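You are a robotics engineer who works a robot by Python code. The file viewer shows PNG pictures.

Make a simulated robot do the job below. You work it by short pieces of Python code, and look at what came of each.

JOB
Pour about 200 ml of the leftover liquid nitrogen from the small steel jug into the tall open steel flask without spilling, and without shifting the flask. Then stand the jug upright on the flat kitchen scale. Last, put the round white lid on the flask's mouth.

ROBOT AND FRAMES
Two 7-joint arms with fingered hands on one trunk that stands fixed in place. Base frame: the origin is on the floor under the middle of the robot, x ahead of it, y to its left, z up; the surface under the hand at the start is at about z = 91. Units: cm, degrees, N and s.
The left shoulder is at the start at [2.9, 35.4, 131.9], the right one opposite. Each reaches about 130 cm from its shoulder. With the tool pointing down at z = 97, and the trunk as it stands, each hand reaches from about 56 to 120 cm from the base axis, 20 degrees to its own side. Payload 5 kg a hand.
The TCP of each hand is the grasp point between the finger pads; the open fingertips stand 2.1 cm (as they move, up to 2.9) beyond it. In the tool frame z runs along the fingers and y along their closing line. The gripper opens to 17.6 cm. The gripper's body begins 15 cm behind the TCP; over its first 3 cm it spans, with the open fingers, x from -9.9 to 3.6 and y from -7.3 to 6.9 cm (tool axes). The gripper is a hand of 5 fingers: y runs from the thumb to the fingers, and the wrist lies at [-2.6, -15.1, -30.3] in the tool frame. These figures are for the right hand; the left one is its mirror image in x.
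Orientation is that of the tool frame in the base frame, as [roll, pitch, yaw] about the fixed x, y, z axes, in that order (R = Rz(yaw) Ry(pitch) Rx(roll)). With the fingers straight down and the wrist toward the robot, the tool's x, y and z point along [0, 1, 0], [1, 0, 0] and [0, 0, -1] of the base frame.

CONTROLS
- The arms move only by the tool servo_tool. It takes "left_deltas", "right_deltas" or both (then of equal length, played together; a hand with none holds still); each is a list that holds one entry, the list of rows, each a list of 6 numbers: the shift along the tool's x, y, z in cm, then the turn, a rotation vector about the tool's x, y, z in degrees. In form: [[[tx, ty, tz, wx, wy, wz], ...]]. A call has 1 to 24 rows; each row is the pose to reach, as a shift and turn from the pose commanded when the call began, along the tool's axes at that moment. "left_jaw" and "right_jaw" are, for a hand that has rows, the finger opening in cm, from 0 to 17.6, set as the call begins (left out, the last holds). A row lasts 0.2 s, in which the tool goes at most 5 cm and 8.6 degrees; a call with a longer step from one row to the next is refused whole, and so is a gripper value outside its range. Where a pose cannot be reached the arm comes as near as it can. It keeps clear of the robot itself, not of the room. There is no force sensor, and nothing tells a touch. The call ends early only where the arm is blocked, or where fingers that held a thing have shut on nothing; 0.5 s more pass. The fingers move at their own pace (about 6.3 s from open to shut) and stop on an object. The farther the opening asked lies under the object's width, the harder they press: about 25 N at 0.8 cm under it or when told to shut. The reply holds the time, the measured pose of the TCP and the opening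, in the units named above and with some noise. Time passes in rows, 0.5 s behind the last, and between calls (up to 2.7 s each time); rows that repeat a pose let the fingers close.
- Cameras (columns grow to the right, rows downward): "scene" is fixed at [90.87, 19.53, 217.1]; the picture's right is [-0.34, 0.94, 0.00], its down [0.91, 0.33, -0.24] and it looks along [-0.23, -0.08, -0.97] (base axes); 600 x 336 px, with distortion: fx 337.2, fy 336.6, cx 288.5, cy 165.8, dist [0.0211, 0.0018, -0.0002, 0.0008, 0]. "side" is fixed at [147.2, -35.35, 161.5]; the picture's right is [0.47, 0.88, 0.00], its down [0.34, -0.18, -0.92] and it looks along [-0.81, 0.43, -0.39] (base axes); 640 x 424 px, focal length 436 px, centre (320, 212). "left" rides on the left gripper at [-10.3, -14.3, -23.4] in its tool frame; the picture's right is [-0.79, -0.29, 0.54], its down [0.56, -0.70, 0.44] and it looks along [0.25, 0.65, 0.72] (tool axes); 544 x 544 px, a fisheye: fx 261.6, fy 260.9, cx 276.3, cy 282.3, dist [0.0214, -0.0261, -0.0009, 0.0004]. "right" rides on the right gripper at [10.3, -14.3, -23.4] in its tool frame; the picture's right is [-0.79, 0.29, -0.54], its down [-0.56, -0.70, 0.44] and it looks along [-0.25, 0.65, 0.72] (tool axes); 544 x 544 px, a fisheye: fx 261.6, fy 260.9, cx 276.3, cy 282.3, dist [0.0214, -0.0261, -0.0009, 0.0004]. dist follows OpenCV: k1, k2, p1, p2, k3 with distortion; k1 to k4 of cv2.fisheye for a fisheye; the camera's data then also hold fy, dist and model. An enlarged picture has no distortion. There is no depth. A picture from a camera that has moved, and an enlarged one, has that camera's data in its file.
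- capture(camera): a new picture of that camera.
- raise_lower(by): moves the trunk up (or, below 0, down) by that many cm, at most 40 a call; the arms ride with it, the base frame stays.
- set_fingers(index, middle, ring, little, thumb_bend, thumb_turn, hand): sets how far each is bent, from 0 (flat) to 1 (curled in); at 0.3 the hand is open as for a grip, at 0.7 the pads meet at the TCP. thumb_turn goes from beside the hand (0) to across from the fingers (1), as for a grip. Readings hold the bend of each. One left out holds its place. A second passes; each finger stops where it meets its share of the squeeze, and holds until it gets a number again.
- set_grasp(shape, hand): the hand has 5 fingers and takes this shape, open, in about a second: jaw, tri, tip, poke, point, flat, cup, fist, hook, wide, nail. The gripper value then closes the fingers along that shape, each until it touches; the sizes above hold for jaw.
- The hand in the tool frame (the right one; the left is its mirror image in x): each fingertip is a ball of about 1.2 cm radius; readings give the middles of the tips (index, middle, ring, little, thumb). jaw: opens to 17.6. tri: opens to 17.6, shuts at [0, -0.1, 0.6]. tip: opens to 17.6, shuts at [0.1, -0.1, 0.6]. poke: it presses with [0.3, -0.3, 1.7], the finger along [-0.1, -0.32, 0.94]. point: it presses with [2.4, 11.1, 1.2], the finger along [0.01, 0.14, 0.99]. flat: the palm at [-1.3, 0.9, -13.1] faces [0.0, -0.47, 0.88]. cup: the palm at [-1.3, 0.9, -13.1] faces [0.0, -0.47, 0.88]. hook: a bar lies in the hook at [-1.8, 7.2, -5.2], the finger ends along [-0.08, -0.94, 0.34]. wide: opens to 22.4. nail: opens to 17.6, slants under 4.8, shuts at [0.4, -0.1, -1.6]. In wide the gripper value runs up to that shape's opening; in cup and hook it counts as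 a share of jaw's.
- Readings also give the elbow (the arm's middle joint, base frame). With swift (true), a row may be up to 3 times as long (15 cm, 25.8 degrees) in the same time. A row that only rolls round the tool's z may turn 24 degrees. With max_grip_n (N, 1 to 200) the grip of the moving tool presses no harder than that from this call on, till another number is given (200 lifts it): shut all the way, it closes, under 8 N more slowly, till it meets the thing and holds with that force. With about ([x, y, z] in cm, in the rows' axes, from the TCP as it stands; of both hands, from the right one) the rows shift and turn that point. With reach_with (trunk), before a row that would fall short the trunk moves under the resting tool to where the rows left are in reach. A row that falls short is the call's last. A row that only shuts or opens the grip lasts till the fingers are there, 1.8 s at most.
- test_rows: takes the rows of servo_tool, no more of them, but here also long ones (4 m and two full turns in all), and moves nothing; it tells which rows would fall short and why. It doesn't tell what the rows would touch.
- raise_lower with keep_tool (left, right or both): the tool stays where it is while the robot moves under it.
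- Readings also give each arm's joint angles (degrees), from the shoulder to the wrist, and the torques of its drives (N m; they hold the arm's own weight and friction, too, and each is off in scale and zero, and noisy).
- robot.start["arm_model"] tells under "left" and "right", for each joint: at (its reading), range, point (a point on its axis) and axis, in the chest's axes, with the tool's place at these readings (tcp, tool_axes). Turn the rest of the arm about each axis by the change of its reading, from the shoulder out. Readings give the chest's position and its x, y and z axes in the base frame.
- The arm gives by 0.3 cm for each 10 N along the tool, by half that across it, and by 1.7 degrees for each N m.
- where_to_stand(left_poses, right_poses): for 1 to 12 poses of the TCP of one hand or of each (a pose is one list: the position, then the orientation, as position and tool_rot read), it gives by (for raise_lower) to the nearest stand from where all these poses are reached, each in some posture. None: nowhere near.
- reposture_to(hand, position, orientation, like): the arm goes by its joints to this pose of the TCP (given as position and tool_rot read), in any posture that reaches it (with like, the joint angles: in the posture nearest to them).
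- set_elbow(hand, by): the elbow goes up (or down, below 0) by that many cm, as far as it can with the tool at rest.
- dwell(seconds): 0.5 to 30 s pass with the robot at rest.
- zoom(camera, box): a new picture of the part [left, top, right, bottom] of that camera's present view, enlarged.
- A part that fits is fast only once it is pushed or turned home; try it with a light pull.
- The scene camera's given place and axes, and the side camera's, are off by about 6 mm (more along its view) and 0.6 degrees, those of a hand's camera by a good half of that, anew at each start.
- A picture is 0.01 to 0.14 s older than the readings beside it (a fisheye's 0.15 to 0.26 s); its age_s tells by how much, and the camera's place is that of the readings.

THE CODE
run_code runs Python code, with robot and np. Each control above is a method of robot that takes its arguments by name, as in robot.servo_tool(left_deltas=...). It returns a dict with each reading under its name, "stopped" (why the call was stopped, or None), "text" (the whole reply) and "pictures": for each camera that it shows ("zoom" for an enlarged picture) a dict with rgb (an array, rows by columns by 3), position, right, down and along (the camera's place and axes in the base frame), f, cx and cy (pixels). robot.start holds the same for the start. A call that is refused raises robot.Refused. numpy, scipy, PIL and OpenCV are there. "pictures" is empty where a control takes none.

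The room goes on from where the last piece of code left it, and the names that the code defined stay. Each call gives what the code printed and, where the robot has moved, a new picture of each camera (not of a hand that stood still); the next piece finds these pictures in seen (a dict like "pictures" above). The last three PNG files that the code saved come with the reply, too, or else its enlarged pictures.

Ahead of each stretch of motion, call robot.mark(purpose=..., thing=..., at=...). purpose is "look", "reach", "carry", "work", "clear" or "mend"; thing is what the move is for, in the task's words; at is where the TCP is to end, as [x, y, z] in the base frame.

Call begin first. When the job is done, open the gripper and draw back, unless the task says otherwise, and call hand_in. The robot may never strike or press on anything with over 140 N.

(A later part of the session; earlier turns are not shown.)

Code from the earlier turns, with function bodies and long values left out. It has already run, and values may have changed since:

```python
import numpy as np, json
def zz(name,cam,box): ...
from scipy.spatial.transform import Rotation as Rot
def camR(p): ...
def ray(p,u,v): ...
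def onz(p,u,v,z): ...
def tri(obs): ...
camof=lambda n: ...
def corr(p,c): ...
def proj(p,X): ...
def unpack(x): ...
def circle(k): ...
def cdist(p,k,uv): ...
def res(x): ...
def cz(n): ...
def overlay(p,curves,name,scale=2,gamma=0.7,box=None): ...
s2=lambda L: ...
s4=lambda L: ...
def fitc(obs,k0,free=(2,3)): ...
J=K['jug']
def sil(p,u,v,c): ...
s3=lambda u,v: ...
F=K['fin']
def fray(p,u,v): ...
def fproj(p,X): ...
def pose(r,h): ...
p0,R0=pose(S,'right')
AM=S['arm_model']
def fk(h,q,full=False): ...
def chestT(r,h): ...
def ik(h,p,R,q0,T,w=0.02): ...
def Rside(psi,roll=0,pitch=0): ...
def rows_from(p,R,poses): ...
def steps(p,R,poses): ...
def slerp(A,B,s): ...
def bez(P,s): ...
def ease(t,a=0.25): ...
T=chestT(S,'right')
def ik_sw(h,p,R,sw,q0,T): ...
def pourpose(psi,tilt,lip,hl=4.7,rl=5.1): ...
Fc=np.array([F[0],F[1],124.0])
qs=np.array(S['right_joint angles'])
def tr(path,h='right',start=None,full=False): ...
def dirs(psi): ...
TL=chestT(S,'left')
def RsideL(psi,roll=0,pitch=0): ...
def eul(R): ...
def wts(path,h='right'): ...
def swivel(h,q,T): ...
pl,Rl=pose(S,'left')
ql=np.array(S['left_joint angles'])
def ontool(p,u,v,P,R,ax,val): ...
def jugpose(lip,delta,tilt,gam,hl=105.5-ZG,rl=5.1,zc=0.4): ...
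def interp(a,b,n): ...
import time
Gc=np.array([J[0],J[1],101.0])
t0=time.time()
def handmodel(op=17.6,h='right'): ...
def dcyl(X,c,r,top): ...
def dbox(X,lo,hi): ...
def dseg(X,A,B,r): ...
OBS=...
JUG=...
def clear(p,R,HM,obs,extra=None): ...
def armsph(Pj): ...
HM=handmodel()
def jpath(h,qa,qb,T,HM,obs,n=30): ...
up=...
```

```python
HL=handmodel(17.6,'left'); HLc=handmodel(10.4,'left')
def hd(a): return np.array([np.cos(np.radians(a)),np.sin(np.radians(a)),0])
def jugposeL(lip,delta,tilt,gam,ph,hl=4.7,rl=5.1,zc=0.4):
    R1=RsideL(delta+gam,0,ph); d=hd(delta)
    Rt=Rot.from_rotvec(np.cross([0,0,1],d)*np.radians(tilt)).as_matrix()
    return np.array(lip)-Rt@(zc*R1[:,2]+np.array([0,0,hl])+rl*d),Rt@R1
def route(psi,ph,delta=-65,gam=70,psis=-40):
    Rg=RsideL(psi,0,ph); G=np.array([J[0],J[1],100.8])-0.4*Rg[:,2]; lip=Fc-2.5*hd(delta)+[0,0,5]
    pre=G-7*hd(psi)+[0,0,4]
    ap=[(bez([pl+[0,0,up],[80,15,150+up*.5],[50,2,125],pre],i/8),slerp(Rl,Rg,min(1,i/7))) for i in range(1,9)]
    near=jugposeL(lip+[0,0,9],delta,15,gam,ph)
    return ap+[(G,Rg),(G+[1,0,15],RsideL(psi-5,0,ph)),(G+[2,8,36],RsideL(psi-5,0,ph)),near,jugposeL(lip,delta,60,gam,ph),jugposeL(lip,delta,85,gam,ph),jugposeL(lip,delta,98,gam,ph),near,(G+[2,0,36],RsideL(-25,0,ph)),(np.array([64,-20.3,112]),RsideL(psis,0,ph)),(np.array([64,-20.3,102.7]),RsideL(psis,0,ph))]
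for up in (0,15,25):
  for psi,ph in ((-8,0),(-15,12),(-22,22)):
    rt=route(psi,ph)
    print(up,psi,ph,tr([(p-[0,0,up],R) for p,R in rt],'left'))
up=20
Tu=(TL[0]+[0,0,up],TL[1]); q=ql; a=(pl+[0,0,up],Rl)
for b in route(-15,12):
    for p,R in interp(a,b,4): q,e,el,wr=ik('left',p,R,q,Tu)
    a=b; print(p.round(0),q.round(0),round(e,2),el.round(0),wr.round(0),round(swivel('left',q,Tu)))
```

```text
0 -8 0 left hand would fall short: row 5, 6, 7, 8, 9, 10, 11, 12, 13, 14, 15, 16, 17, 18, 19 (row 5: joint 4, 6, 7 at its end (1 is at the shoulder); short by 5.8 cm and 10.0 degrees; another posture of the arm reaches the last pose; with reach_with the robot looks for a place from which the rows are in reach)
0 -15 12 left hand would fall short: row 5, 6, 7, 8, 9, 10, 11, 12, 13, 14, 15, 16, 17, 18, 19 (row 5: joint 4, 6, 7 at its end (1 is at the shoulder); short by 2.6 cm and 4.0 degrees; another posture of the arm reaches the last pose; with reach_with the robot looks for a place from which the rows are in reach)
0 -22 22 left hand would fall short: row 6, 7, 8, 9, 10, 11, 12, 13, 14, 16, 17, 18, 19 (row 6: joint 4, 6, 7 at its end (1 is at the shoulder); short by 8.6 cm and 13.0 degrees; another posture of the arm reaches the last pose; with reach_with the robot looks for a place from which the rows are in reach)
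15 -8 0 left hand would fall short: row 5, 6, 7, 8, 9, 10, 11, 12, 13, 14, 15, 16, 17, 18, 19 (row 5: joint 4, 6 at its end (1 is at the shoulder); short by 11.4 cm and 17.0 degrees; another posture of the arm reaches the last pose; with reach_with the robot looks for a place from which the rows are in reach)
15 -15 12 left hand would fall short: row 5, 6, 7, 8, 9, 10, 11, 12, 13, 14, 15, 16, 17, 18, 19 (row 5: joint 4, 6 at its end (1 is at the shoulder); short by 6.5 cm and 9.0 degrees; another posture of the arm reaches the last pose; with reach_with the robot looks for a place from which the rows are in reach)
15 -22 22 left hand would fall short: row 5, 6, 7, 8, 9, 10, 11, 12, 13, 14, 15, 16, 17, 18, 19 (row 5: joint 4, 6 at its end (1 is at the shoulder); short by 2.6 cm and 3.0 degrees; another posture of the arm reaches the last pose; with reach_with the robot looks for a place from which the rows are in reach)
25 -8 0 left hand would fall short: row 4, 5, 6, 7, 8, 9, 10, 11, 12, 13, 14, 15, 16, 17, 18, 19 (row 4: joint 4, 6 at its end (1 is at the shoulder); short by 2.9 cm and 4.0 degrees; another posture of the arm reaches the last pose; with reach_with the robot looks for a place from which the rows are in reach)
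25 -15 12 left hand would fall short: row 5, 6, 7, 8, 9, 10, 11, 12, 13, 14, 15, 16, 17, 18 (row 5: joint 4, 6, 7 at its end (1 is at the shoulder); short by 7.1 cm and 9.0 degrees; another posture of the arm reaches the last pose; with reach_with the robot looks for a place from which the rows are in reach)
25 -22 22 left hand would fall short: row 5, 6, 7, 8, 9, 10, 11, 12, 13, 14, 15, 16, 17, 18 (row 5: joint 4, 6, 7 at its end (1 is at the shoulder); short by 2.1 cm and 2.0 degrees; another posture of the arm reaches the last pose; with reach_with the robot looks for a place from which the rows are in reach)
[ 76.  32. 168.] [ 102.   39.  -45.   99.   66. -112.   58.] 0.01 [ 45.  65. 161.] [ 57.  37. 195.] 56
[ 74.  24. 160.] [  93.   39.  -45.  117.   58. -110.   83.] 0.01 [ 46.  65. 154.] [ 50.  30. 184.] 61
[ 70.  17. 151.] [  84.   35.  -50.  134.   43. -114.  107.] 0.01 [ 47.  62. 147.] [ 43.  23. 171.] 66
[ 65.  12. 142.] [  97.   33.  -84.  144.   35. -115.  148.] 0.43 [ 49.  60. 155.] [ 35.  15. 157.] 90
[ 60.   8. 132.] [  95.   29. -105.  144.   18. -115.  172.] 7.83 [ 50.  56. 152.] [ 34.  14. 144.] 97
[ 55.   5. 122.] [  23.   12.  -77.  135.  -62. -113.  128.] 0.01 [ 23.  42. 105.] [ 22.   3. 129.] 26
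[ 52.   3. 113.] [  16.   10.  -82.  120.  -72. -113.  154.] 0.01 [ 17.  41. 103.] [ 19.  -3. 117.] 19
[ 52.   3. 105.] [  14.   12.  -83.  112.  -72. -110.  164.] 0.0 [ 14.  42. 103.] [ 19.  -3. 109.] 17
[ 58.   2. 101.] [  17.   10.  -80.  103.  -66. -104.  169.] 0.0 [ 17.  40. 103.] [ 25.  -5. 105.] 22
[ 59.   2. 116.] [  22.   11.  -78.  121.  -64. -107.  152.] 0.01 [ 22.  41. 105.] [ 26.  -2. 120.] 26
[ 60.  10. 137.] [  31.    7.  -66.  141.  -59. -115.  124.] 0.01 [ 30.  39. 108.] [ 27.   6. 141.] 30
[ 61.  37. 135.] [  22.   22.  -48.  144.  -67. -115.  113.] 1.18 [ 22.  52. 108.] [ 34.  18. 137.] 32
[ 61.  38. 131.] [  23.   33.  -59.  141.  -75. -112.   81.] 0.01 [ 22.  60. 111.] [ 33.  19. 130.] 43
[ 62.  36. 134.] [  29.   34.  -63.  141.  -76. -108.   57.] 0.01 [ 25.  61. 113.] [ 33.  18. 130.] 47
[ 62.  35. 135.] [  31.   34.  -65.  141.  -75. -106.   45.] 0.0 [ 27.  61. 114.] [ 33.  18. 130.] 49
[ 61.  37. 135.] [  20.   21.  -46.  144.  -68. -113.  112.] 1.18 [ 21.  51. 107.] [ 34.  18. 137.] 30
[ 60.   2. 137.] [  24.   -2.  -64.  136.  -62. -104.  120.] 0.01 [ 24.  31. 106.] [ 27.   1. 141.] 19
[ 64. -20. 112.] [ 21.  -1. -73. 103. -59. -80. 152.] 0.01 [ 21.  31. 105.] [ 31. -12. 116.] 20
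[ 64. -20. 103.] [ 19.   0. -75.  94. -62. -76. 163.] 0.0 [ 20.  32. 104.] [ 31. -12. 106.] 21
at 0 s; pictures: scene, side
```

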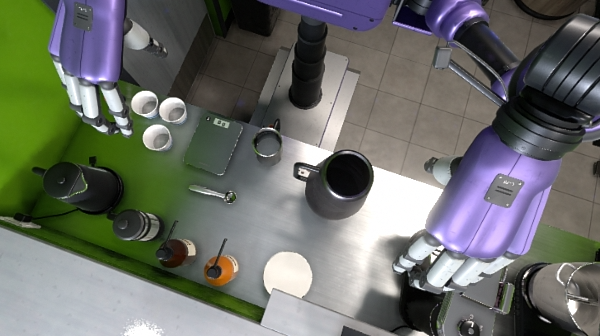

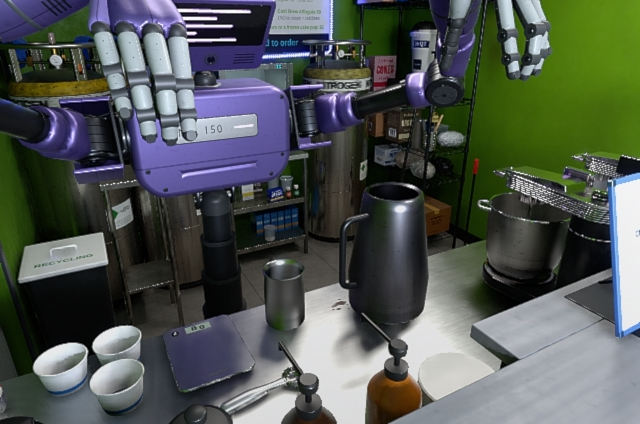

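```python
HMc=handmodel(10.4)
def jugposeR(lip,delta,tilt,gam,ph,hl=4.7,rl=5.1,fc=0.3):
    R1=Rside(delta+gam,0,ph); d=hd(delta)
    Rt=Rot.from_rotvec(np.cross([0,0,1],d)*np.radians(tilt)).as_matrix()
    return np.array(lip)-Rt@(fc*hd(delta+gam)+np.array([0,0,hl])+rl*d),Rt@R1
def routeR(psi,ph,up,delta=35,gam=55,psis=150):
    Rg=Rside(psi,0,ph); G=np.array([J[0],J[1],100.8])-0.3*hd(psi); lip=Fc-2.5*hd(delta)+[0,0,5]
    pre=G-9*hd(psi)+[0,0,6]
    ap=[('ap',(bez([p0+[0,0,up],pre+[2,-2,15],pre],i/4),slerp(R0,Rg,i/4))) for i in range(1,5)]
    near=jugposeR(lip-5*hd(delta)+[0,0,9],delta,25,gam,ph)
    Sc=np.array([65,-19.5,102.7])
    return ap+[('G',(G,Rg)),('lift',(G+[0,2,16],Rside(psi,0,ph))),('lift2',(G+[-1,8,35],Rside(psi-15,0,ph))),('near',near),('p60',jugposeR(lip,delta,60,gam,ph)),('p85',jugposeR(lip,delta,85,gam,ph)),('p98',jugposeR(lip,delta,98,gam,ph)),('near',near),('mid',(G+[4,3,35],Rside(125,0,ph))),('sc+',(Sc+[0,0,12],Rside(psis,0,ph))),('sc',(Sc,Rside(psis,0,ph))),('out',(Sc-4*hd(psis)+[0,0,18],Rside(psis,0,ph)))]
for up in (0,15,28):
    rt=routeR(130,25,up)
    print(up,tr([(p-[0,0,up],R) for n,(p,R) in rt]))
    Tu=(T[0]+[0,0,up],T[1]); q=qs; a=(p0+[0,0,up],R0)
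    for n,b in rt:
        ey=0;cl={}
        for p,R in interp(a,b,5):
            q,e,el,wr=ik('right',p,R,q,Tu); ey=min(ey,el[1])
            for k,v in clear(p,R,HM if n in('ap','G','out') else HMc,{**OBS,**(JUG if n in('ap','G') else {})},armsph(fk('right',q,True)[2]@Tu[1].T+Tu[0])).items(): cl[k]=min(cl.get(k,99),round(v,1))
        a=b; print('  ',n,p.round(0),q.round(0),round(e,1),el.round(0),round(ey),round(swivel('right',q,Tu)),{k:v for k,v in cl.items() if v<4})
```

```text
0 right hand would fall short: row 11, 12, 15, 16 (row 11: joint 2, 6 at its end (1 is at the shoulder); short by 1.2 cm and 10.0 degrees; another posture of the arm reaches the last pose; with reach_with the robot looks for a place from which the rows are in reach)
   ap [ 68. -16. 135.] [ 106.   42.  -65.  109.  -91.   90. -115.] 0.0 [ 43. -66. 142.] -66 75 {'wall': -1.4}
   ap [ 67. -11. 124.] [  89.   47.  -63.  113.  -88.   71. -121.] 0.0 [ 41. -70. 131.] -70 73 {'wall': -4.7}
   ap [ 66.  -8. 115.] [  72.   48.  -60.  109.  -78.   56. -139.] 0.0 [ 39. -70. 121.] -71 70 {'wall': -5.5}
   ap [ 65.  -6. 107.] [  55.   42.  -54.   99.  -60.   55. -165.] 0.0 [ 37. -67. 110.] -70 64 {'wall': -5.0}
   G [ 59.   1. 101.] [  51.   40.  -59.  105.  -68.   46. -162.] 0.0 [ 36. -65. 106.] -67 65 {'counter': 3.3, 'wall': -1.6, 'fhandle': 3.4, 'jug': 3.3}
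   lift [ 59.   3. 117.] [  63.   40.  -58.  110.  -69.   48. -145.] 0.0 [ 41. -65. 114.] -65 65 {'wall': -0.4, 'fhandle': 3.9}
   lift2 [ 58.   9. 136.] [ 83.  38. -59. 119. -92.  45. -99.] 0.0 [ 46. -63. 126.] -65 69 {'wall': -0.2, 'fhandle': 3.7}
   near [ 54.  21. 136.] [ 104.   17.  -68.  117. -103.   76.  -48.] 0.0 [ 52. -46. 143.] -61 84 {'wall': 3.7}
   p60 [ 58.  24. 131.] [105.   1. -70.  81. -78.  95. -63.] 0.0 [ 53. -33. 144.] -44 81 {'flask': 0.7}
   p85 [ 59.  25. 134.] [112. -15. -76.  42. -62. 115. -75.] 0.0 [ 49. -19. 148.] -31 89 {'flask': 0.9}
   p98 [ 60.  26. 135.] [ 126.  -23. -127.   32.  -11.  115.  -90.] 4.4 [ 44. -13. 154.] -17 145 {'flask': 2.5}
   near [ 54.  21. 136.] [ 166.    6. -131.  116.  -28.   12.  -86.] 0.0 [ 21. -37. 179.] -37 162 {'flask': 3.6}
   mid [ 63.   4. 136.] [ 109.   43.  -94.  105.  -33.   33. -153.] 0.0 [ 42. -67. 143.] -67 95 {'wall': -1.8}
   sc+ [ 65. -20. 115.] [  56.   32.  -32.   80.  -59.   96. -172.] 0.1 [ 41. -60. 108.] -69 44 {'wall': -4.4, 'bottles': 3.3}
   sc [ 65. -20. 103.] [  42.   13.   -4.   80.  -86.  115. -172.] 2.6 [ 38. -47.  96.] -58 13 {'cups': 0.5, 'scale': 3.2, 'bottles': -2.9}
   out [ 68. -22. 121.] [  58.   17.   -9.   72.  -76.  115. -165.] 0.0 [ 46. -50. 107.] -50 17 {'cups': 0.6, 'bottles': -3.6}
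15 right hand would fall short: row 11, 14, 15, 16 (row 11: joint 2, 6 at its end (1 is at the shoulder); short by 0.4 cm and 3.0 degrees; another posture of the arm reaches the last pose; with reach_with the robot looks for a place from which the rows are in reach)
   ap [ 68. -16. 144.] [ 101.   45.  -67.  114.  -95.   86. -113.] 0.0 [ 42. -68. 154.] -68 77 {'wall': -3.0}
   ap [ 67. -11. 128.] [  82.   50.  -68.  117.  -95.   63. -122.] 0.0 [ 39. -71. 141.] -71 76 {'wall': -6.3}
   ap [ 66.  -8. 116.] [  64.   49.  -66.  108.  -81.   47. -147.] 0.0 [ 36. -71. 131.] -72 74 {'wall': -6.6}
   ap [ 65.  -6. 107.] [  33.   28.  -32.   91.  -79.   69. -172.] 0.3 [ 30. -57. 110.] -70 42 {'wall': -4.9}
   G [ 59.   1. 101.] [  26.   23.  -32.   94.  -87.   66. -172.] 0.0 [ 26. -53. 105.] -55 36 {'counter': 3.3, 'fhandle': 3.4, 'jug': 3.3}
   lift [ 59.   3. 117.] [  34.   23.  -31.  105.  -89.   68. -154.] 0.0 [ 32. -53. 108.] -53 36 {'fhandle': 3.9}
   lift2 [ 58.   9. 136.] [  44.   19.  -31.  122. -110.   69. -115.] 0.0 [ 39. -50. 113.] -53 34 {'fhandle': 3.7}
   near [ 54.  21. 136.] [  61.    0.  -47.  124. -136.  104.  -67.] 0.0 [ 48. -33. 122.] -48 39 {}
   p60 [ 58.  24. 131.] [  72.   -8.  -47.   89. -114.  115.  -66.] 0.0 [ 52. -25. 132.] -31 42 {'flask': 0.7}
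   p85 [ 59.  25. 134.] [ 92. -13. -64.  56. -84. 115. -70.] 0.0 [ 53. -21. 148.] -25 66 {'flask': 0.9}
   p98 [ 60.  26. 135.] [ 108.  -23. -101.   29.  -45.  115.  -85.] 0.7 [ 48. -13. 157.] -20 110 {'flask': 2.5}
   near [ 54.  21. 136.] [ 115.   20.  -96.  124. -113.   52.  -33.] 0.0 [ 50. -49. 165.] -49 107 {'flask': 3.6}
   mid [ 63.   4. 136.] [  81.   43.  -75.  108.  -60.   36. -145.] 0.1 [ 43. -67. 139.] -67 79 {'wall': -1.8}
   sc+ [ 65. -20. 115.] [  40.   13.   -3.   81.  -87.  115. -172.] 4.4 [ 37. -46. 110.] -68 12 {'wall': -3.0, 'bottles': 3.3}
   sc [ 65. -20. 103.] [  33.   14.   -5.   85.  -90.  112. -172.] 12.2 [ 32. -47. 106.] -47 15 {'scale': 3.2, 'bottles': -2.9}
   out [ 68. -22. 121.] [  47.   15.   -5.   75.  -84.  115. -172.] 3.3 [ 41. -48. 114.] -48 15 {'bottles': -3.6}
28 right hand would fall short: row 4, 5, 6 (row 4: joint 7 at its end (1 is at the shoulder); short by 5.2 cm and 9.0 degrees; another posture of the arm reaches the last pose; with reach_with the robot looks for a place from which the rows are in reach)
   ap [ 68. -16. 151.] [  97.   46.  -69.  118.  -99.   83. -112.] 0.0 [ 42. -69. 164.] -69 78 {'wall': -4.1}
   ap [ 67. -11. 131.] [  76.   51.  -72.  117. -102.   56. -123.] 0.0 [ 38. -72. 151.] -72 79 {'wall': -6.9}
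   ap [ 66.  -8. 117.] [  57.   47.  -70.  102.  -81.   40. -157.] 0.0 [ 35. -69. 139.] -72 77 {'wall': -6.9}
   ap [ 65.  -6. 107.] [  26.   22.  -27.   90.  -90.   71. -172.] 7.2 [ 26. -53. 118.] -68 34 {'wall': -3.4}
   G [ 59.   1. 101.] [  24.   24.  -39.   92.  -90.   58. -172.] 7.4 [ 24. -54. 118.] -54 40 {'counter': 3.3, 'fhandle': 3.4, 'jug': 3.3}
   lift [ 59.   3. 117.] [  27.   21.  -32.   97.  -89.   66. -168.] 0.0 [ 27. -52. 118.] -53 34 {'fhandle': 3.9}
   lift2 [ 58.   9. 136.] [  31.   19.  -31.  120. -113.   64. -128.] 0.0 [ 30. -50. 119.] -52 30 {'fhandle': 3.7}
   near [ 54.  21. 136.] [  40.   -1.  -46.  125. -152.  100.  -82.] 0.0 [ 37. -32. 122.] -47 25 {}
   p60 [ 58.  24. 131.] [  57.  -10.  -46.   92. -130.  115.  -75.] 0.0 [ 46. -24. 133.] -29 30 {'flask': 0.7}
   p85 [ 59.  25. 134.] [ 78. -13. -59.  60. -99. 115. -72.] 0.0 [ 52. -21. 149.] -24 53 {'flask': 0.9}
   p98 [ 60.  26. 135.] [ 91. -22. -80.  32. -76. 115. -83.] 0.1 [ 50. -13. 159.] -20 79 {'flask': 2.5}
   near [ 54.  21. 136.] [  76.   18.  -78.  125. -134.   73.  -47.] 0.0 [ 51. -48. 147.] -48 73 {'flask': 3.6}
   mid [ 63.   4. 136.] [  59.   39.  -62.  106.  -72.   41. -149.] 0.1 [ 40. -64. 139.] -65 67 {'wall': -0.1}
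   sc+ [ 65. -20. 115.] [  32.   14.   -5.   85.  -90.  111. -172.] 12.8 [ 32. -47. 119.] -65 16 {'wall': 0.3, 'bottles': 3.3}
   sc [ 65. -20. 103.] [  28.   19.  -14.   87.  -90.  101. -172.] 20.7 [ 28. -51. 118.] -51 25 {'scale': 3.2, 'bottles': -2.9}
   out [ 68. -22. 121.] [  38.   13.   -2.   80.  -90.  115. -172.] 11.0 [ 36. -46. 122.] -49 12 {'bottles': -3.6}
at 0 s; pictures: scene, side
```

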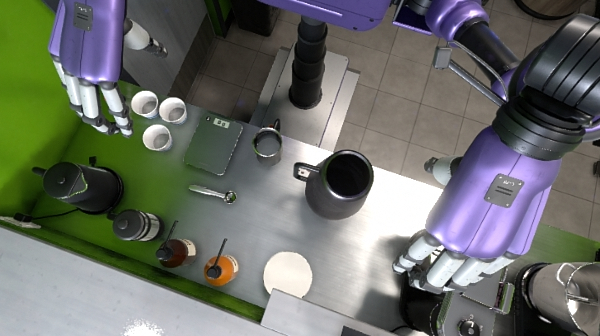

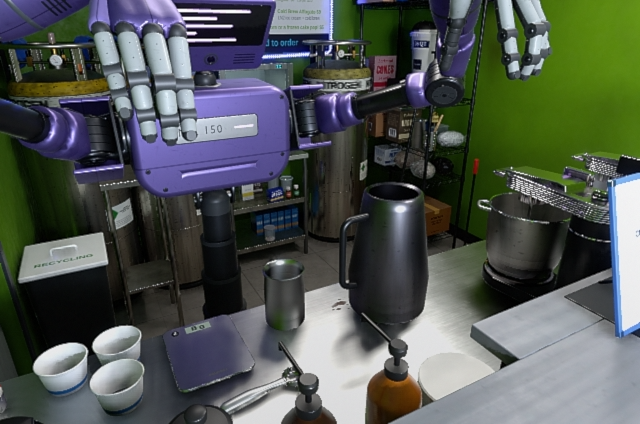

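```python
def best_sw(h,p,R,q0,Tu,sws=range(-20,70,10)):
    o=[]; q=np.array(q0,float)
    for sw in sws:
        q,m,el,wr,e=ik_sw(h,p,R,sw,q,Tu); o.append((m,sw,q.copy(),el,wr))
    b=max(o,key=lambda t:t[0]); return f"m={b[0]:.0f} sw={b[1]} q={b[2].round(0)} el={b[3].round(0)} wr={b[4].round(0)} ok={[t[1] for t in o if t[0]>2]}"
for up in (0,15,28):
    Tu=(TL[0]+[0,0,up],TL[1])
    for psi,ph in ((-8,0),(-15,12),(-25,25)):
        print('grasp',up,psi,ph,best_sw('left',Gc,RsideL(psi,0,ph),[5,-4,-64,110,-92,-95,155],Tu))
    print('scale',up,best_sw('left',np.array([64,-20,102.7]),RsideL(-35,0,12),[5,-4,-64,110,-92,-95,155],Tu))
for up in (15,28):
    Tu=(TL[0]+[0,0,up],TL[1])
    for ph in (0,12):
      for delta,gam in ((-70,60),(-90,60),(-110,70),(-130,70)):
        lip=Fc-2.5*hd(delta)+[0,0,5]
        for t,dz in ((25,8),(80,0)):
            print('pour',up,ph,delta,gam,t,best_sw('left',*jugposeL(lip+[0,0,dz],delta,t,gam,ph),[22,22,-48,140,-67,-90,100],Tu))
zz('sd_mixer','side',[465,130,640,340]); zz('l_mixer','left',[180,340,350,500])
```

```text
grasp 0 -8 0 m=17 sw=0 q=[  4.  -3. -64. 112. -91. -93. 155.] el=[ 8. 30. 82.] wr=[27. -9. 98.] ok=[-20, -10, 0, 10, 20]
grasp 0 -15 12 m=21 sw=0 q=[  4.  -2. -63. 122. -80. -92. 138.] el=[ 7. 30. 82.] wr=[ 26.  -5. 105.] ok=[-20, -10, 0, 10, 20]
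grasp 0 -25 25 m=13 sw=-10 q=[ -3.  -7. -54. 131. -68. -84. 114.] el=[ 2. 26. 83.] wr=[ 27.  -0. 111.] ok=[-20, -10, 0, 10, 20]
scale 0 m=18 sw=30 q=[ 32.  -5. -78. 108. -52. -97. 147.] el=[29. 28. 89.] wr=[ 31. -15. 106.] ok=[-10, 0, 10, 20, 30, 40, 50]
grasp 15 -8 0 m=-1 sw=0 q=[  3.  -0. -64.  97. -90. -93. 173.] el=[ 6. 32. 97.] wr=[27. -9. 98.] ok=[]
grasp 15 -15 12 m=16 sw=-20 q=[-12.  -5. -50. 108. -90. -71. 156.] el=[-5. 28. 98.] wr=[ 26.  -5. 105.] ok=[-20, -10, 0, 10, 20, 30]
grasp 15 -25 25 m=24 sw=0 q=[ -1.   6. -58. 120. -65. -84. 137.] el=[ 4. 37. 97.] wr=[ 27.  -0. 111.] ok=[-20, -10, 0, 10, 20, 30, 40]
scale 15 m=17 sw=10 q=[ 14.  -5. -69.  96. -68. -77. 155.] el=[15. 28. 98.] wr=[ 31. -15. 106.] ok=[-20, -10, 0, 10, 20, 30, 40]
grasp 28 -8 0 m=-18 sw=0 q=[  4.  -2. -64.  78. -89. -93. 190.] el=[  7.  31. 110.] wr=[27. -9. 98.] ok=[]
grasp 28 -15 12 m=-1 sw=-10 q=[ -5.   0. -55.  93. -87. -78. 173.] el=[  0.  33. 110.] wr=[ 26.  -5. 105.] ok=[]
grasp 28 -25 25 m=23 sw=-10 q=[ -8.   3. -51. 106. -73. -69. 149.] el=[ -3.  36. 110.] wr=[ 27.  -0. 111.] ok=[-20, -10, 0, 10, 20, 30]
scale 28 m=4 sw=-10 q=[  1. -11. -56.  81. -87. -59. 168.] el=[  5.  23. 111.] wr=[ 31. -15. 106.] ok=[-20, -10, 0]
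pour 15 0 -70 60 25 m=-11 sw=0 q=[ -5.   2. -14. 155. -47. -63.  89.] el=[ 2. 36. 97.] wr=[ 29.  29. 133.] ok=[]
pour 15 0 -70 60 80 m=-11 sw=0 q=[ -1.   1. -17. 155. -45. -61.  30.] el=[ 5. 36. 97.] wr=[ 29.  28. 135.] ok=[]
pour 15 0 -90 60 25 m=-9 sw=-20 q=[  3. -19.  22. 153.  19. -59.  38.] el=[ 9. 20. 99.] wr=[ 31.  42. 133.] ok=[]
pour 15 0 -90 60 80 m=-10 sw=-20 q=[  5. -19.  19. 154.  22. -60. -18.] el=[10. 21. 99.] wr=[ 31.  40. 135.] ok=[]
pour 15 0 -110 70 25 m=-0 sw=-20 q=[  9. -17.  31. 144.  41. -62.  27.] el=[13. 23. 99.] wr=[ 36.  48. 131.] ok=[]
pour 15 0 -110 70 80 m=3 sw=-20 q=[ 11. -16.  35. 141.  63. -64. -37.] el=[14. 23. 99.] wr=[ 37.  50. 129.] ok=[-20, -10, 0, 10, 20, 30, 40, 50, 60]
pour 15 0 -130 70 25 m=13 sw=-10 q=[ 15.  -3.  33. 131.  63. -70.  26.] el=[19. 35. 99.] wr=[ 44.  57. 131.] ok=[-20, -10, 0, 10, 20, 30, 40, 50, 60]
pour 15 0 -130 70 80 m=18 sw=-10 q=[ 16.  -2.  35. 126. -98.  71. 144.] el=[19. 36. 99.] wr=[ 46.  59. 129.] ok=[-20, -10, 0, 10, 20, 30, 40, 50, 60]
pour 15 12 -70 60 25 m=-12 sw=-10 q=[  4. -10. -16. 156. -50. -75.  67.] el=[ 9. 26. 98.] wr=[ 30.  27. 139.] ok=[]
pour 15 12 -70 60 80 m=-7 sw=-10 q=[  1.  -9. -23. 151. -62. -62.  23.] el=[ 6. 26. 98.] wr=[ 32.  22. 136.] ok=[]
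pour 15 12 -90 60 25 m=-12 sw=-20 q=[ 11. -18.  15. 156.   0. -75.  38.] el=[ 15.  21. 100.] wr=[ 31.  39. 139.] ok=[]
pour 15 12 -90 60 80 m=-11 sw=-20 q=[  1. -19.   4. 155.  -5. -54. -12.] el=[ 7. 20. 99.] wr=[ 31.  34. 136.] ok=[]
pour 15 12 -110 70 25 m=-5 sw=-20 q=[ 14. -16.  26. 149.  23. -73.  31.] el=[ 17.  23. 100.] wr=[ 35.  45. 137.] ok=[]
pour 15 12 -110 70 80 m=-2 sw=-20 q=[  5. -19.  26. 146.  47. -54. -37.] el=[10. 21. 99.] wr=[ 35.  44. 130.] ok=[]
pour 15 12 -130 70 25 m=8 sw=-20 q=[ 24.  -9.  36. 136.  47. -86.  23.] el=[ 25.  29. 101.] wr=[ 42.  54. 137.] ok=[-20, -10, 0, 10, 20, 30, 40, 50, 60]
pour 15 12 -130 70 80 m=10 sw=-20 q=[ 17. -13.  37. 134.  68. -73. -41.] el=[ 20.  27. 100.] wr=[ 42.  54. 130.] ok=[-20, -10, 0, 10, 20, 30, 40, 50, 60]
pour 28 0 -70 60 25 m=-1 sw=0 q=[-20.   6. -13. 145. -62. -48. 114.] el=[-11.  40. 112.] wr=[ 29.  29. 133.] ok=[]
pour 28 0 -70 60 80 m=-2 sw=0 q=[-17.   6. -16. 146. -60. -45.  56.] el=[ -9.  40. 112.] wr=[ 29.  28. 135.] ok=[]
pour 28 0 -90 60 25 m=1 sw=-10 q=[-14. -13.  17. 143.  26. -34.  37.] el=[ -6.  25. 112.] wr=[ 31.  42. 133.] ok=[]
pour 28 0 -90 60 80 m=-1 sw=-20 q=[-11. -21.  19. 145.  40. -40. -36.] el=[ -3.  19. 113.] wr=[ 31.  40. 135.] ok=[]
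pour 28 0 -110 70 25 m=9 sw=-10 q=[ -6. -13.  26. 135.  55. -42.  15.] el=[  0.  26. 111.] wr=[ 36.  48. 131.] ok=[-10, 0, 10, 20, 30, 40, 50, 60]
pour 28 0 -110 70 80 m=13 sw=0 q=[ -8.  -5.  25. 131. -98.  40. 126.] el=[ -2.  33. 110.] wr=[ 37.  50. 129.] ok=[-20, -10, 0, 10, 20, 30, 40, 50, 60]
pour 28 0 -130 70 25 m=-12 sw=-20 q=[  12.  -14.   41.  123. -111.   72.  184.] el=[ 15.  25. 112.] wr=[ 44.  57. 131.] ok=[]
pour 28 0 -130 70 80 m=26 sw=10 q=[  0.   8.  25. 118. -80.  53. 124.] el=[  6.  44. 110.] wr=[ 46.  59. 129.] ok=[-20, -10, 0, 10, 20, 30, 40, 50, 60]
pour 28 12 -70 60 25 m=-4 sw=-10 q=[-14.  -4. -15. 148. -55. -58.  89.] el=[ -6.  31. 111.] wr=[ 30.  27. 139.] ok=[]
pour 28 12 -70 60 80 m=2 sw=-20 q=[-16. -11. -18. 142. -73. -42.  46.] el=[ -8.  25. 112.] wr=[ 32.  22. 136.] ok=[]
pour 28 12 -90 60 25 m=-4 sw=-20 q=[ -9. -20.  16. 148.   9. -49.  35.] el=[ -1.  19. 113.] wr=[ 31.  39. 139.] ok=[]
pour 28 12 -90 60 80 m=-2 sw=20 q=[-14.  19. -11. 146. -42. -45.  50.] el=[ -5.  51. 113.] wr=[ 31.  34. 136.] ok=[]
pour 28 12 -110 70 25 m=3 sw=-20 q=[ -1. -20.  27. 141.  35. -54.  18.] el=[  5.  20. 112.] wr=[ 35.  45. 137.] ok=[-20, -10, 0, 10, 20, 30, 40, 50, 60]
pour 28 12 -110 70 80 m=8 sw=10 q=[ -15.    4.   12.  136. -127.   18.  146.] el=[ -7.  40. 111.] wr=[ 35.  44. 130.] ok=[-10, 0, 10]
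pour 28 12 -130 70 25 m=14 sw=-10 q=[  8.  -7.  32. 130.  57. -68.  13.] el=[ 12.  31. 110.] wr=[ 42.  54. 137.] ok=[-20, -10, 0, 10, 20, 30, 40, 50, 60]
pour 28 12 -130 70 80 m=18 sw=0 q=[ -1.  -2.  27. 126. -95.  51. 124.] el=[  5.  35. 110.] wr=[ 42.  54. 130.] ok=[-20, -10, 0, 10, 20, 30, 40, 50, 60]
sd_mixer 2.02 times; it has an f, cx and cy of its own {'position': array([147.2 , -35.35, 161.5 ]), 'right': array([0.47, 0.88, 0.  ]), 'down': array([ 0.34, -0.18, -0.92]), 'along': array([-0.81,  0.43, -0.39]), 'f': 880.8, 'cx': -6.1, 'cy': 165.6, 'age_s': 0.022, 'rgb': (424, 640, 3)}
l_mixer 2.17 times; it has an f, cx and cy of its own {'position': array([ 61.88,  31.08, 177.56]), 'right': array([-0.29, -0.79, -0.54]), 'down': array([-0.7 ,  0.56, -0.44]), 'along': array([ 0.65,  0.26, -0.72]), 'f': 567.5, 'cx': 310.1, 'cy': -127.9, 'age_s': 0.203, 'rgb': (544, 544, 3)}
at 0 s; pictures: sd_mixer.png, l_mixer.png
```

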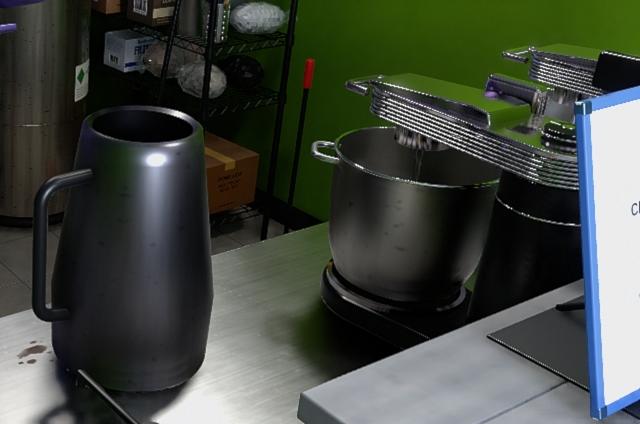

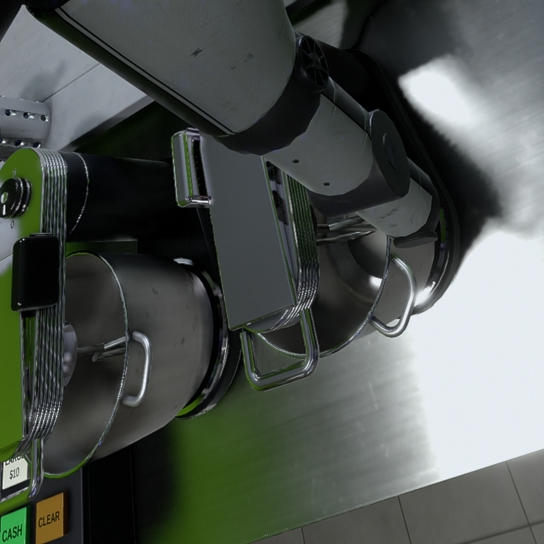

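```python
ZG=99.2
def worst_elbow(wr,Tu):
    sh=Tu[0]+Tu[1]@np.array([0.08,-35.42,0]); a=wr-sh; D=np.linalg.norm(a); a/=D; l=(50.05**2-46.2**2+D*D)/(2*D); r=np.sqrt(max(50.05**2-l*l,0))
    return (sh+a*l)[1]-r*np.sqrt(1-a[1]**2)
def routeR(psi,ph,delta,gam,psis):
    Rg=Rside(psi,0,ph); G=np.array([J[0],J[1],ZG])-0.3*hd(psi); lip=Fc-2.5*hd(delta)+[0,0,3.5]; hl=105.5-ZG
    pre=G-10*hd(psi)+[0,0,9]
    near=jugposeR(lip-7*hd(delta)+[0,0,9],delta,30,gam,ph,hl)
    Sc=np.array([64.5,-19.5,ZG+1.9])
    return [('pre',(pre,Rg)),('G',(G,Rg)),('lift',(G+[0,0,16],Rside(psi,0,ph))),('lift2',(G+[3,6,32],Rside(psi,0,ph+10))),('near',near),('p60',jugposeR(lip,delta,60,gam,ph,hl)),('p85',jugposeR(lip,delta,85,gam,ph,hl)),('p98',jugposeR(lip,delta,98,gam,ph,hl)),('near',near),('mid',(G+[7,-3,22],Rside(psis,0,ph))),('sc+',(Sc+[0,2,5],Rside(psis,0,ph))),('sc',(Sc,Rside(psis,0,ph))),('out',(Sc-4*hd(psis)+[0,0,16],Rside(psis,0,ph+15)))]
def sim(rt,up,sw,verbose=True):
    Tu=(T[0]+[0,0,up],T[1]); q,m,el,wr,e=ik_sw('right',*rt[0][1],sw,np.array([90,25,-125,80,-20,30,-160.]),Tu)
    print('  start',q.round(0),round(m),el.round(0),jpath('right',qs,q,Tu,HM,{**OBS,**JUG}))
    a=rt[0][1]
    for n,b in rt[1:]:
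        ey=0;wy=0;cl={}
        for p,R in interp(a,b,5):
            q,e,el,wr=ik('right',p,R,q,Tu); ey=min(ey,el[1]); wy=min(wy,worst_elbow(wr,Tu))
            for k,v in clear(p,R,HM if n in('G','out') else HMc,{**OBS,**(JUG if n in('G',) else {})},armsph(fk('right',q,True)[2]@Tu[1].T+Tu[0])).items(): cl[k]=min(cl.get(k,99),round(v,1))
        a=b; print('  ',n,p.round(0),q.round(0),round(e,1),el.round(0),round(ey),round(wy),'sw',round(swivel('right',q,Tu)),{k:v for k,v in cl.items() if v<4})
for up in (15,30):
    for sw in (90,110,130):
        Tu=(T[0]+[0,0,up],T[1])
        for n,b in routeR(145,25,115,20,138):
            if n in('G','near','p60','p85','sc'):
                q,m,el,wr,e=ik_sw('right',*b,sw,np.array([90,25,-125,80,-90,-30,-60.]),Tu); print(up,sw,n,q.round(0),round(m),el.round(0),wr.round(0),round(worst_elbow(wr,Tu)))
```

```text
15 90 G [  67.   32.  -94.   79. -208.  -50.  -27.] -44 [ 44. -59. 127.] [ 74. -27. 110.] -59
15 90 near [ 100.   18.  -87.   79. -244.  -58.   30.] -80 [ 53. -47. 153.] [ 78.  -8. 159.] -47
15 90 p60 [ 102.   -0.  -84.   75.  -92.   80. -136.] 23 [ 54. -32. 155.] [ 69.  12. 162.] -32
15 90 p85 [ 104.  -16.  -81.   63. -108.  101. -141.] 7 [ 51. -18. 156.] [ 62.  26. 165.] -18
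15 90 near [ 100.   18.  -87.   79. -244.  -58.   30.] -80 [ 53. -47. 153.] [ 78.  -8. 159.] -47
15 90 sc [  62.   46.  -83.   76. -210.  -63.  -28.] -46 [ 37. -69. 128.] [ 76. -50. 112.] -69
15 110 G [  81.   29. -116.   79. -182.  -47.  -44.] -18 [ 49. -57. 135.] [ 74. -27. 110.] -59
15 110 near [ 113.   16. -106.   79. -223.  -48.   20.] -59 [ 51. -46. 162.] [ 78.  -8. 159.] -47
15 110 p60 [ 113.   -0. -100.   75.  -76.   67. -137.] 23 [ 52. -31. 164.] [ 69.  12. 162.] -32
15 110 p85 [ 114.  -16.  -95.   63.  -91.   91. -139.] 7 [ 49. -18. 164.] [ 62.  26. 165.] -18
15 110 near [ 113.   16. -106.   79. -223.  -48.   20.] -59 [ 51. -46. 162.] [ 78.  -8. 159.] -47
15 110 sc [  79.   45. -111.   76. -188.  -59.  -42.] -24 [ 41. -68. 136.] [ 76. -50. 112.] -69
15 130 G [  91.   21. -137.   79. -155.  -49.  -61.] 9 [ 52. -51. 143.] [ 74. -27. 110.] -59
15 130 near [ 124.   11. -125.   79. -196.  -41.    4.] -32 [ 48. -42. 171.] [ 78.  -8. 159.] -47
15 130 p60 [ 124.   -4. -116.   75.  -58.   56. -143.] 19 [ 48. -29. 171.] [ 69.  12. 162.] -32
15 130 p85 [ 125.  -18. -110.   63.  -74.   80. -140.] 5 [ 45. -17. 170.] [ 62.  26. 165.] -18
15 130 near [ 124.   11. -125.   79. -196.  -41.    4.] -32 [ 48. -42. 171.] [ 78.  -8. 159.] -47
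15 130 sc [  92.   38. -136.   76. -165.  -60.  -57.] -1 [ 45. -64. 143.] [ 76. -50. 112.] -69
30 90 G [  58.   24.  -94.   60. -205.  -56.  -40.] -41 [ 43. -52. 134.] [ 74. -27. 110.] -52
30 90 near [  91.   18.  -91.   81. -250.  -50.   27.] -86 [ 53. -48. 160.] [ 78.  -8. 159.] -47
30 90 p60 [  93.    1.  -90.   78. -100.   72. -134.] 24 [ 55. -32. 162.] [ 69.  12. 162.] -32
30 90 p85 [  95.  -15.  -88.   68. -113.   94. -135.] 8 [ 52. -19. 164.] [ 62.  26. 165.] -19
30 90 near [  91.   18.  -91.   81. -250.  -50.   27.] -86 [ 53. -48. 160.] [ 78.  -8. 159.] -47
30 90 sc [  54.   36.  -82.   57. -210.  -68.  -41.] -46 [ 38. -62. 135.] [ 76. -50. 112.] -62
30 110 G [  68.   21. -116.   60. -181.  -54.  -53.] -17 [ 47. -50. 140.] [ 74. -27. 110.] -52
30 110 near [ 104.   16. -110.   81. -228.  -39.   17.] -64 [ 53. -46. 170.] [ 78.  -8. 159.] -47
30 110 p60 [ 105.   -1. -106.   78.  -85.   59. -133.] 22 [ 54. -31. 171.] [ 69.  12. 162.] -32
30 110 p85 [ 106.  -16. -102.   68.  -97.   83. -132.] 7 [ 51. -18. 172.] [ 62.  26. 165.] -19
30 110 near [ 104.   16. -110.   81. -228.  -39.   17.] -64 [ 53. -46. 170.] [ 78.  -8. 159.] -47
30 110 sc [  65.   36. -106.   57. -188.  -65.  -51.] -24 [ 42. -62. 141.] [ 76. -50. 112.] -62
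30 130 G [  76.   15. -136.   60. -157.  -56.  -65.] 7 [ 51. -46. 145.] [ 74. -27. 110.] -52
30 130 near [ 115.   10. -129.   81. -197.  -32.   -2.] -33 [ 52. -41. 178.] [ 78.  -8. 159.] -47
30 130 p60 [ 116.   -6. -121.   78.  -67.   46. -137.] 17 [ 51. -27. 179.] [ 69.  12. 162.] -32
30 130 p85 [ 116.  -19. -116.   68.  -80.   72. -133.] 4 [ 48. -16. 179.] [ 62.  26. 165.] -19
30 130 near [ 115.   10. -129.   81. -197.  -32.   -2.] -33 [ 52. -41. 178.] [ 78.  -8. 159.] -47
30 130 sc [  75.   31. -130.   57. -166.  -65.  -62.] -2 [ 46. -59. 146.] [ 76. -50. 112.] -62
at 0 s; pictures: none, as the robot has not moved
```

```python
print('mixer handle',tri([(cz('sd_mixer'),349,84),(cz('l_mixer'),309,368)]),'bowl handle',tri([(cz('sd_mixer'),316,149),(cz('l_mixer'),410,300)]))
OBS['mixer']=lambda X:dbox(X,[66,57,0],[112,120,130])
OBS['sign']=lambda X:dbox(X,[108,28,0],[125,60,143])
def routeL(psi,ph,delta,gam,psis=-35):
    Rg=RsideL(psi,0,ph); G=np.array([J[0],J[1],ZG])-0.3*hd(psi); lip=Fc-2.5*hd(delta)+[0,0,4]; hl=105.5-ZG
    pre=G-5*hd(psi)+[0,0,14]
    near=jugposeL(lip-5*hd(delta)+[0,0,13],delta,25,gam,ph,hl)
    Sc=np.array([64.5,-20.3,ZG+1.9])
    return [('pre',(pre,Rg)),('G',(G,Rg)),('lift',(G+[8,0,20],RsideL(psi-8,0,ph))),('lift2',(np.array([76,14,134.]),RsideL(-35,0,ph))),('lift3',(np.array([76,30,137.]),RsideL(-50,0,ph))),('near',near),('p60',jugposeL(lip,delta,60,gam,ph,hl)),('p85',jugposeL(lip,delta,85,gam,ph,hl)),('p100',jugposeL(lip,delta,100,gam,ph,hl)),('near',near),('lift3',(np.array([76,30,137.]),RsideL(-50,0,ph))),('lift2',(np.array([76,10,134.]),RsideL(-35,0,ph))),('sc+',(Sc+[0,0,12],RsideL(psis,0,ph))),('sc',(Sc,RsideL(psis,0,ph))),('out',(Sc-5*hd(psis)+[0,0,18],RsideL(psis,0,ph)))]
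def simL(rt,up,sw):
    Tu=(TL[0]+[0,0,up],TL[1]); q,m,el,wr,e=ik_sw('left',*rt[0][1],sw,np.array([5,-4,-64,120,-80,-95,135.]),Tu)
    a,b=jpath('left',ql,q,Tu,HL,{**OBS,**JUG}); print('  start',q.round(0),round(m),el.round(0),a,{k:v for k,v in b.items() if v<8})
    a=rt[0][1]
    for n,b in rt[1:]:
        cl={};mm=99
        for p,R in interp(a,b,5):
            q,e,el,wr=ik('left',p,R,q,Tu); lo,hi=np.array(AM['left']['range']).T; mm=min(mm,(q-lo).min(),(hi-q).min())
            for k,v in clear(p,R,HL if n in('G','out') else HLc,{**OBS,**(JUG if n in('G',) else {})},armsph(fk('left',q,True)[2]@Tu[1].T+Tu[0])).items(): cl[k]=min(cl.get(k,99),round(v,1))
        a=b; print('  ',n,p.round(0),q.round(0),'m',round(mm),el.round(0),wr.round(0),'sw',round(swivel('left',q,Tu)),{k:v for k,v in cl.items() if v<5})
for up in (0,15):
    print(up); simL(routeL(-12,18,-110,50),up,5)
```

```text
mixer handle (array([ 63.3 ,  68.37, 122.32]), [0.09, 0.09]) bowl handle (array([ 65.44,  60.8 , 114.25]), [0.04, 0.04])
0
  start [  12.  -11.  -69.  131.  -84. -109.  115.] 6 [14. 22. 84.] {'dev': 30.9, 'sink': 9.0, 'len': 100, 'rot': 124} {'counter': 4.0, 'flask': -4.0, 'fhandle': -2.2, 'scale': 7.2, 'ledge': 4.9, 'chest': 0.5, 'sign': 7.4, 'jug': -0.4, 'jhandle': 4.5}
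   G [58.  1. 99.] [   9.   -3.  -65.  120.  -76. -102.  135.] m 7 [12. 30. 82.] [ 26.  -7. 106.] sw 5 {'counter': 1.0, 'fhandle': 3.1, 'chest': 1.2, 'jug': 3.3, 'jhandle': 2.7}
   lift [ 66.   1. 119.] [  24.  -13.  -54.  129.  -63. -103.  110.] m 10 [24. 22. 88.] [ 33.  -3. 126.] sw 10 {'counter': 4.8, 'fhandle': -0.1}
   lift2 [ 76.  14. 134.] [  42.   -9.  -21.  136.  -24. -103.   87.] m 7 [38. 26. 96.] [ 43.  19. 141.] sw 6 {'flask': -1.8, 'fhandle': -2.2}
   lift3 [ 76.  30. 137.] [  47.    0.   11.  136.   18. -106.   71.] m 5 [42. 36. 98.] [ 45.  43. 144.] sw -8 {'counter': 3.9, 'flask': 3.8}
   near [ 70.  44. 138.] [  49.   16.   26.  133.   43. -110.   48.] m 5 [ 42.  51. 101.] [ 41.  58. 147.] sw -9 {'counter': 4.1, 'mixer': 4.8}
   p60 [ 68.  39. 130.] [ 35.  20.  15. 144.  33. -95.  25.] m 0 [32. 54. 94.] [ 38.  49. 140.] sw 9 {'flask': -0.0}
   p85 [ 68.  38. 133.] [ 40.  27.   5. 144.  27. -90.  12.] m 0 [35. 58. 98.] [ 39.  45. 142.] sw 19 {'flask': 0.3}
   p100 [ 67.  37. 134.] [ 43.  29.  -2. 144.  22. -88.   3.] m 0 [ 36.  59. 100.] [ 39.  42. 143.] sw 24 {'flask': 2.7}
   near [ 70.  44. 138.] [  52.   12.   28.  133.   39. -114.   43.] m 0 [ 44.  47. 102.] [ 41.  58. 147.] sw -15 {'flask': 4.3}
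   lift3 [ 76.  30. 137.] [  48.   -5.   14.  136.   14. -108.   65.] m 2 [43. 32. 99.] [ 45.  43. 144.] sw -14 {'counter': 4.2, 'flask': 4.9, 'mixer': 4.8}
   lift2 [ 76.  10. 134.] [  40.  -16.  -23.  134.  -30. -100.   84.] m 6 [36. 20. 96.] [ 43.  15. 141.] sw 2 {'counter': 4.4, 'flask': 3.2}
   sc+ [ 64. -20. 113.] [ 20. -20. -62. 113. -59. -90. 119.] m 3 [20. 16. 88.] [ 32. -16. 120.] sw 6 {'flask': 2.2, 'fhandle': 1.2}
   sc [ 64. -20. 101.] [ 15. -12. -64. 108. -61. -84. 131.] m 5 [17. 22. 85.] [ 32. -16. 108.] sw 6 {'counter': 2.7, 'scale': 1.0}
   out [ 60. -17. 119.] [ 20. -22. -63. 121. -61. -96. 111.] m 1 [20. 14. 89.] [ 28. -13. 126.] sw 6 {'chest': 4.8}
15
  start [   7.    0.  -71.  123.  -78. -106.  137.] 9 [10. 32. 97.] {'dev': 32.2, 'sink': 6.7, 'len': 107, 'rot': 123} {'flask': -1.8, 'fhandle': -3.3, 'chest': -2.6, 'sign': 6.4, 'jug': -0.7, 'jhandle': 5.7}
   G [58.  1. 99.] [  7.   3. -67. 108. -72. -99. 155.] m 10 [10. 35. 97.] [ 26.  -7. 106.] sw 7 {'counter': 1.0, 'fhandle': 3.1, 'chest': -2.0, 'jug': 3.3, 'jhandle': 2.7}
   lift [ 66.   1. 119.] [ 19.   0. -60. 124. -60. -99. 130.] m 16 [20. 33. 99.] [ 33.  -3. 126.] sw 15 {'counter': 4.8, 'fhandle': -0.1, 'chest': 2.7}
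   lift2 [ 76.  14. 134.] [ 31.  13. -35. 137. -20. -92. 113.] m 7 [ 31.  45. 105.] [ 43.  19. 141.] sw 26 {'flask': -1.8, 'fhandle': -2.2}
   lift3 [ 76.  30. 137.] [ 23.  35.  -5. 138.  25. -72. 103.] m 4 [ 23.  64. 110.] [ 45.  43. 144.] sw 35 {'flask': 3.8}
   near [ 70.  44. 138.] [  5.  55.  19. 136.  52. -56.  73.] m 6 [  9.  77. 119.] [ 41.  58. 147.] sw 50 {'mixer': 4.8}
   p60 [ 68.  39. 130.] [  1.  53.   5. 144.  20. -53.  59.] m 0 [  8.  76. 117.] [ 38.  49. 139.] sw 55 {'flask': -0.0}
   p85 [ 68.  38. 133.] [ 12.  55.  -7. 144.   8. -55.  45.] m 0 [ 13.  76. 119.] [ 40.  45. 140.] sw 57 {'flask': 0.3}
   p100 [ 67.  37. 134.] [ 17.  52. -14. 144.  -0. -57.  32.] m 0 [ 16.  74. 117.] [ 40.  42. 139.] sw 55 {'flask': 2.7}
   near [ 70.  44. 138.] [ 10.  44.  20. 136.  52. -65.  65.] m 0 [ 13.  71. 113.] [ 41.  58. 147.] sw 37 {'flask': 4.3}
   lift3 [ 76.  30. 137.] [ 23.  24.   0. 138.  25. -77.  91.] m 6 [ 24.  56. 105.] [ 45.  43. 144.] sw 22 {'mixer': 4.8}
   lift2 [ 76.  10. 134.] [ 26.   1. -33. 135. -28. -89. 104.] m 4 [ 28.  35. 102.] [ 43.  15. 141.] sw 14 {'flask': 3.2}
   sc+ [ 64. -20. 113.] [ 14. -11. -64. 106. -62. -81. 134.] m 12 [ 15.  22. 100.] [ 32. -16. 120.] sw 5 {'flask': 2.2, 'fhandle': 1.2, 'chest': 2.4}
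   sc [ 64. -20. 101.] [ 11.  -7. -65.  96. -65. -76. 147.] m 13 [14. 26. 98.] [ 32. -16. 108.] sw 6 {'counter': 2.7, 'scale': 1.0, 'chest': 2.8}
   out [ 60. -17. 119.] [ 12. -11. -66. 116. -63. -86. 126.] m 12 [14. 22. 99.] [ 28. -13. 126.] sw 4 {'chest': -0.2}
at 0 s; pictures: none, as the robot has not moved
```

```python
OBS['mixer']=lambda X:np.min([dbox(X,[62,64,0],[112,120,126]),dcyl(X,(78,69),14.5,115),dbox(X,[63,58,0],[72,66,115]),dbox(X,[78,56,0],[112,85,97]),dbox(X,[85,62,0],[112,85,131])],0)
def setchest(up): OBS['chest']=lambda X:np.minimum(dbox(X,[-10,-24,110+up],[14,24,165+up]),dcyl(X,(2,0),8,120+up))
def routeL(psi,ph,delta,gam,psis=-35):
    Rg=RsideL(psi,0,ph); G=np.array([J[0],J[1],ZG])-0.3*hd(psi); lip=Fc-2.5*hd(delta)+[0,0,4.5]; hl=105.5-ZG
    pre=G-4*hd(psi)+[0,0,14]
    near=jugposeL(lip-3*hd(delta)+[0,0,11],delta,25,gam,ph,hl)
    Sc=np.array([64.5,-20.3,ZG+1.9])
    l2=(np.array([68,5,135.]),RsideL(-30,0,ph)); l3=(np.array([74,25,138.]),RsideL(-50,0,ph))
    return [('pre',(pre,Rg)),('G',(G,Rg)),('lift',(G+[1,-1,22],RsideL(psi-3,0,ph))),('lift2',l2),('lift3',l3),('near',near),('p60',jugposeL(lip,delta,60,gam,ph,hl)),('p85',jugposeL(lip,delta,85,gam,ph,hl)),('p100',jugposeL(lip,delta,100,gam,ph,hl)),('near',near),('lift3',l3),('lift2',l2),('sc+',(Sc+[0,0,12],RsideL(psis,0,ph))),('sc',(Sc,RsideL(psis,0,ph))),('out',(Sc-4*hd(psis)+[0,0,18],RsideL(psis,0,ph)))]
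for up in (22,30):
  setchest(up)
  for ph in (18,25):
    rt=routeL(-14,ph,-125,55); pre,Rg=rt[0][1]
    for nm,ctrl,lead,mid in [('a',[[88,25,150+up*.3],[70,-3,135]],1.5,-35),('b',[[85,20,135+up*.3],[66,-3,130]],2,-30),('c',[[85,20,150+up*.3],[66,-3,135]],1.2,-14)]:
        ap=[]
        for i in range(1,9):
            s_=i/8; Rm=slerp(RsideL(mid,0,ph),Rg,max(0,(s_-0.5)*2))
            ap.append((bez([pl+[0,0,up]]+ctrl+[pre],s_),slerp(Rl,Rm,min(1,s_*lead))))
        print(up,ph,nm,tr([(p-[0,0,up],R) for p,R in ap+[b for n,b in rt[1:]]],'left')[:170])
setchest(28); simL(routeL(-14,25,-125,55),28,25)
```

```text
22 18 a every row is in reach
22 18 b every row is in reach
22 18 c left hand would fall short: row 5, 6, 7, 8, 9, 10, 11 (row 5: joint 6, 7 at its end (1 is at the shoulder); short by 1.3 cm and 2.0 degrees; another posture of the arm re
22 25 a every row is in reach
22 25 b every row is in reach
22 25 c left hand would fall short: row 5, 6, 7, 8, 9, 10, 11, 19, 20 (row 5: joint 6, 7 at its end (1 is at the shoulder); short by 0.5 cm and 1.0 degrees; another posture of th
30 18 a every row is in reach
30 18 b every row is in reach
30 18 c left hand would fall short: row 5, 6, 7, 8, 9, 10, 11 (row 5: joint 6, 7 at its end (1 is at the shoulder); short by 1.8 cm and 3.0 degrees; another posture of the arm re
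30 25 a every row is in reach
30 25 b every row is in reach
30 25 c left hand would fall short: row 5, 6, 7, 8, 9, 10, 11 (row 5: joint 6, 7 at its end (1 is at the shoulder); short by 1.0 cm and 1.0 degrees; another posture of the arm re
  start [  21.    9.  -82.  116.  -57. -118.  154.] -3 [ 21.  40. 112.] {'dev': 29.5, 'sink': 1.8, 'len': 108, 'rot': 125} {'flask': -6.2, 'fhandle': -2.4, 'chest': 7.4, 'jug': 1.7}
   G [58.  1. 99.] [  18.    8.  -80.   97.  -54. -106.  168.] m 0 [ 18.  39. 112.] [ 27.  -6. 110.] sw 24 {'counter': 1.7, 'fhandle': 2.8, 'jug': 3.3, 'jhandle': 2.5}
   lift [ 59.   0. 121.] [  23.    5.  -75.  119.  -56. -115.  142.] m 0 [ 23.  37. 113.] [ 28.  -6. 132.] sw 25 {}
   lift2 [ 68.   5. 135.] [  34.   13.  -61.  133.  -35. -108.  128.] m 1 [ 32.  43. 118.] [ 36.   6. 145.] sw 34 {'fhandle': 4.3}
   lift3 [ 74.  25. 138.] [ 28.  52. -33. 139.  10. -67. 127.] m 3 [ 21.  74. 132.] [ 44.  37. 148.] sw 60 {}
   near [ 72.  40. 136.] [ 16.  86. -28. 129.   9. -20. 121.] m 6 [  9.  85. 156.] [ 46.  58. 147.] sw 94 {}
   p60 [ 71.  38. 130.] [  7.  77. -30. 134. -28. -35. 109.] m 10 [  9.  84. 147.] [ 41.  51. 139.] sw 89 {'flask': -0.2}
   p85 [ 70.  37. 133.] [  8.  74. -33. 138. -42. -41.  92.] m 6 [ 10.  83. 144.] [ 38.  47. 138.] sw 87 {'flask': 0.2}
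   p100 [ 69.  36. 135.] [  9.  72. -36. 139. -51. -43.  81.] m 5 [ 10.  82. 143.] [ 37.  45. 137.] sw 85 {'flask': 2.8}
   near [ 72.  40. 136.] [ 15.  86. -27. 129.   9. -20. 121.] m 4 [  9.  85. 155.] [ 46.  58. 147.] sw 94 {'flask': 4.0}
   lift3 [ 74.  25. 138.] [ 29.  53. -34. 139.  10. -66. 128.] m 5 [ 21.  74. 133.] [ 44.  37. 148.] sw 61 {}
   lift2 [ 68.   5. 135.] [  35.   13.  -62.  133.  -34. -109.  129.] m 3 [ 32.  44. 119.] [ 36.   6. 145.] sw 36 {}
   sc+ [ 64. -20. 113.] [ 28.  -4. -79.  97. -46. -94. 150.] m 9 [ 26.  29. 115.] [ 32. -16. 124.] sw 28 {}
   sc [ 64. -20. 101.] [ 25.  -3. -81.  85. -49. -87. 162.] m 10 [ 24.  29. 114.] [ 32. -16. 112.] sw 28 {'counter': 3.3, 'scale': 1.6}
   out [ 61. -18. 119.] [  28.   -2.  -79.  107.  -47. -100.  144.] m 14 [ 26.  30. 115.] [ 29. -14. 130.] sw 28 {}
at 0 s; pictures: scene, side
```

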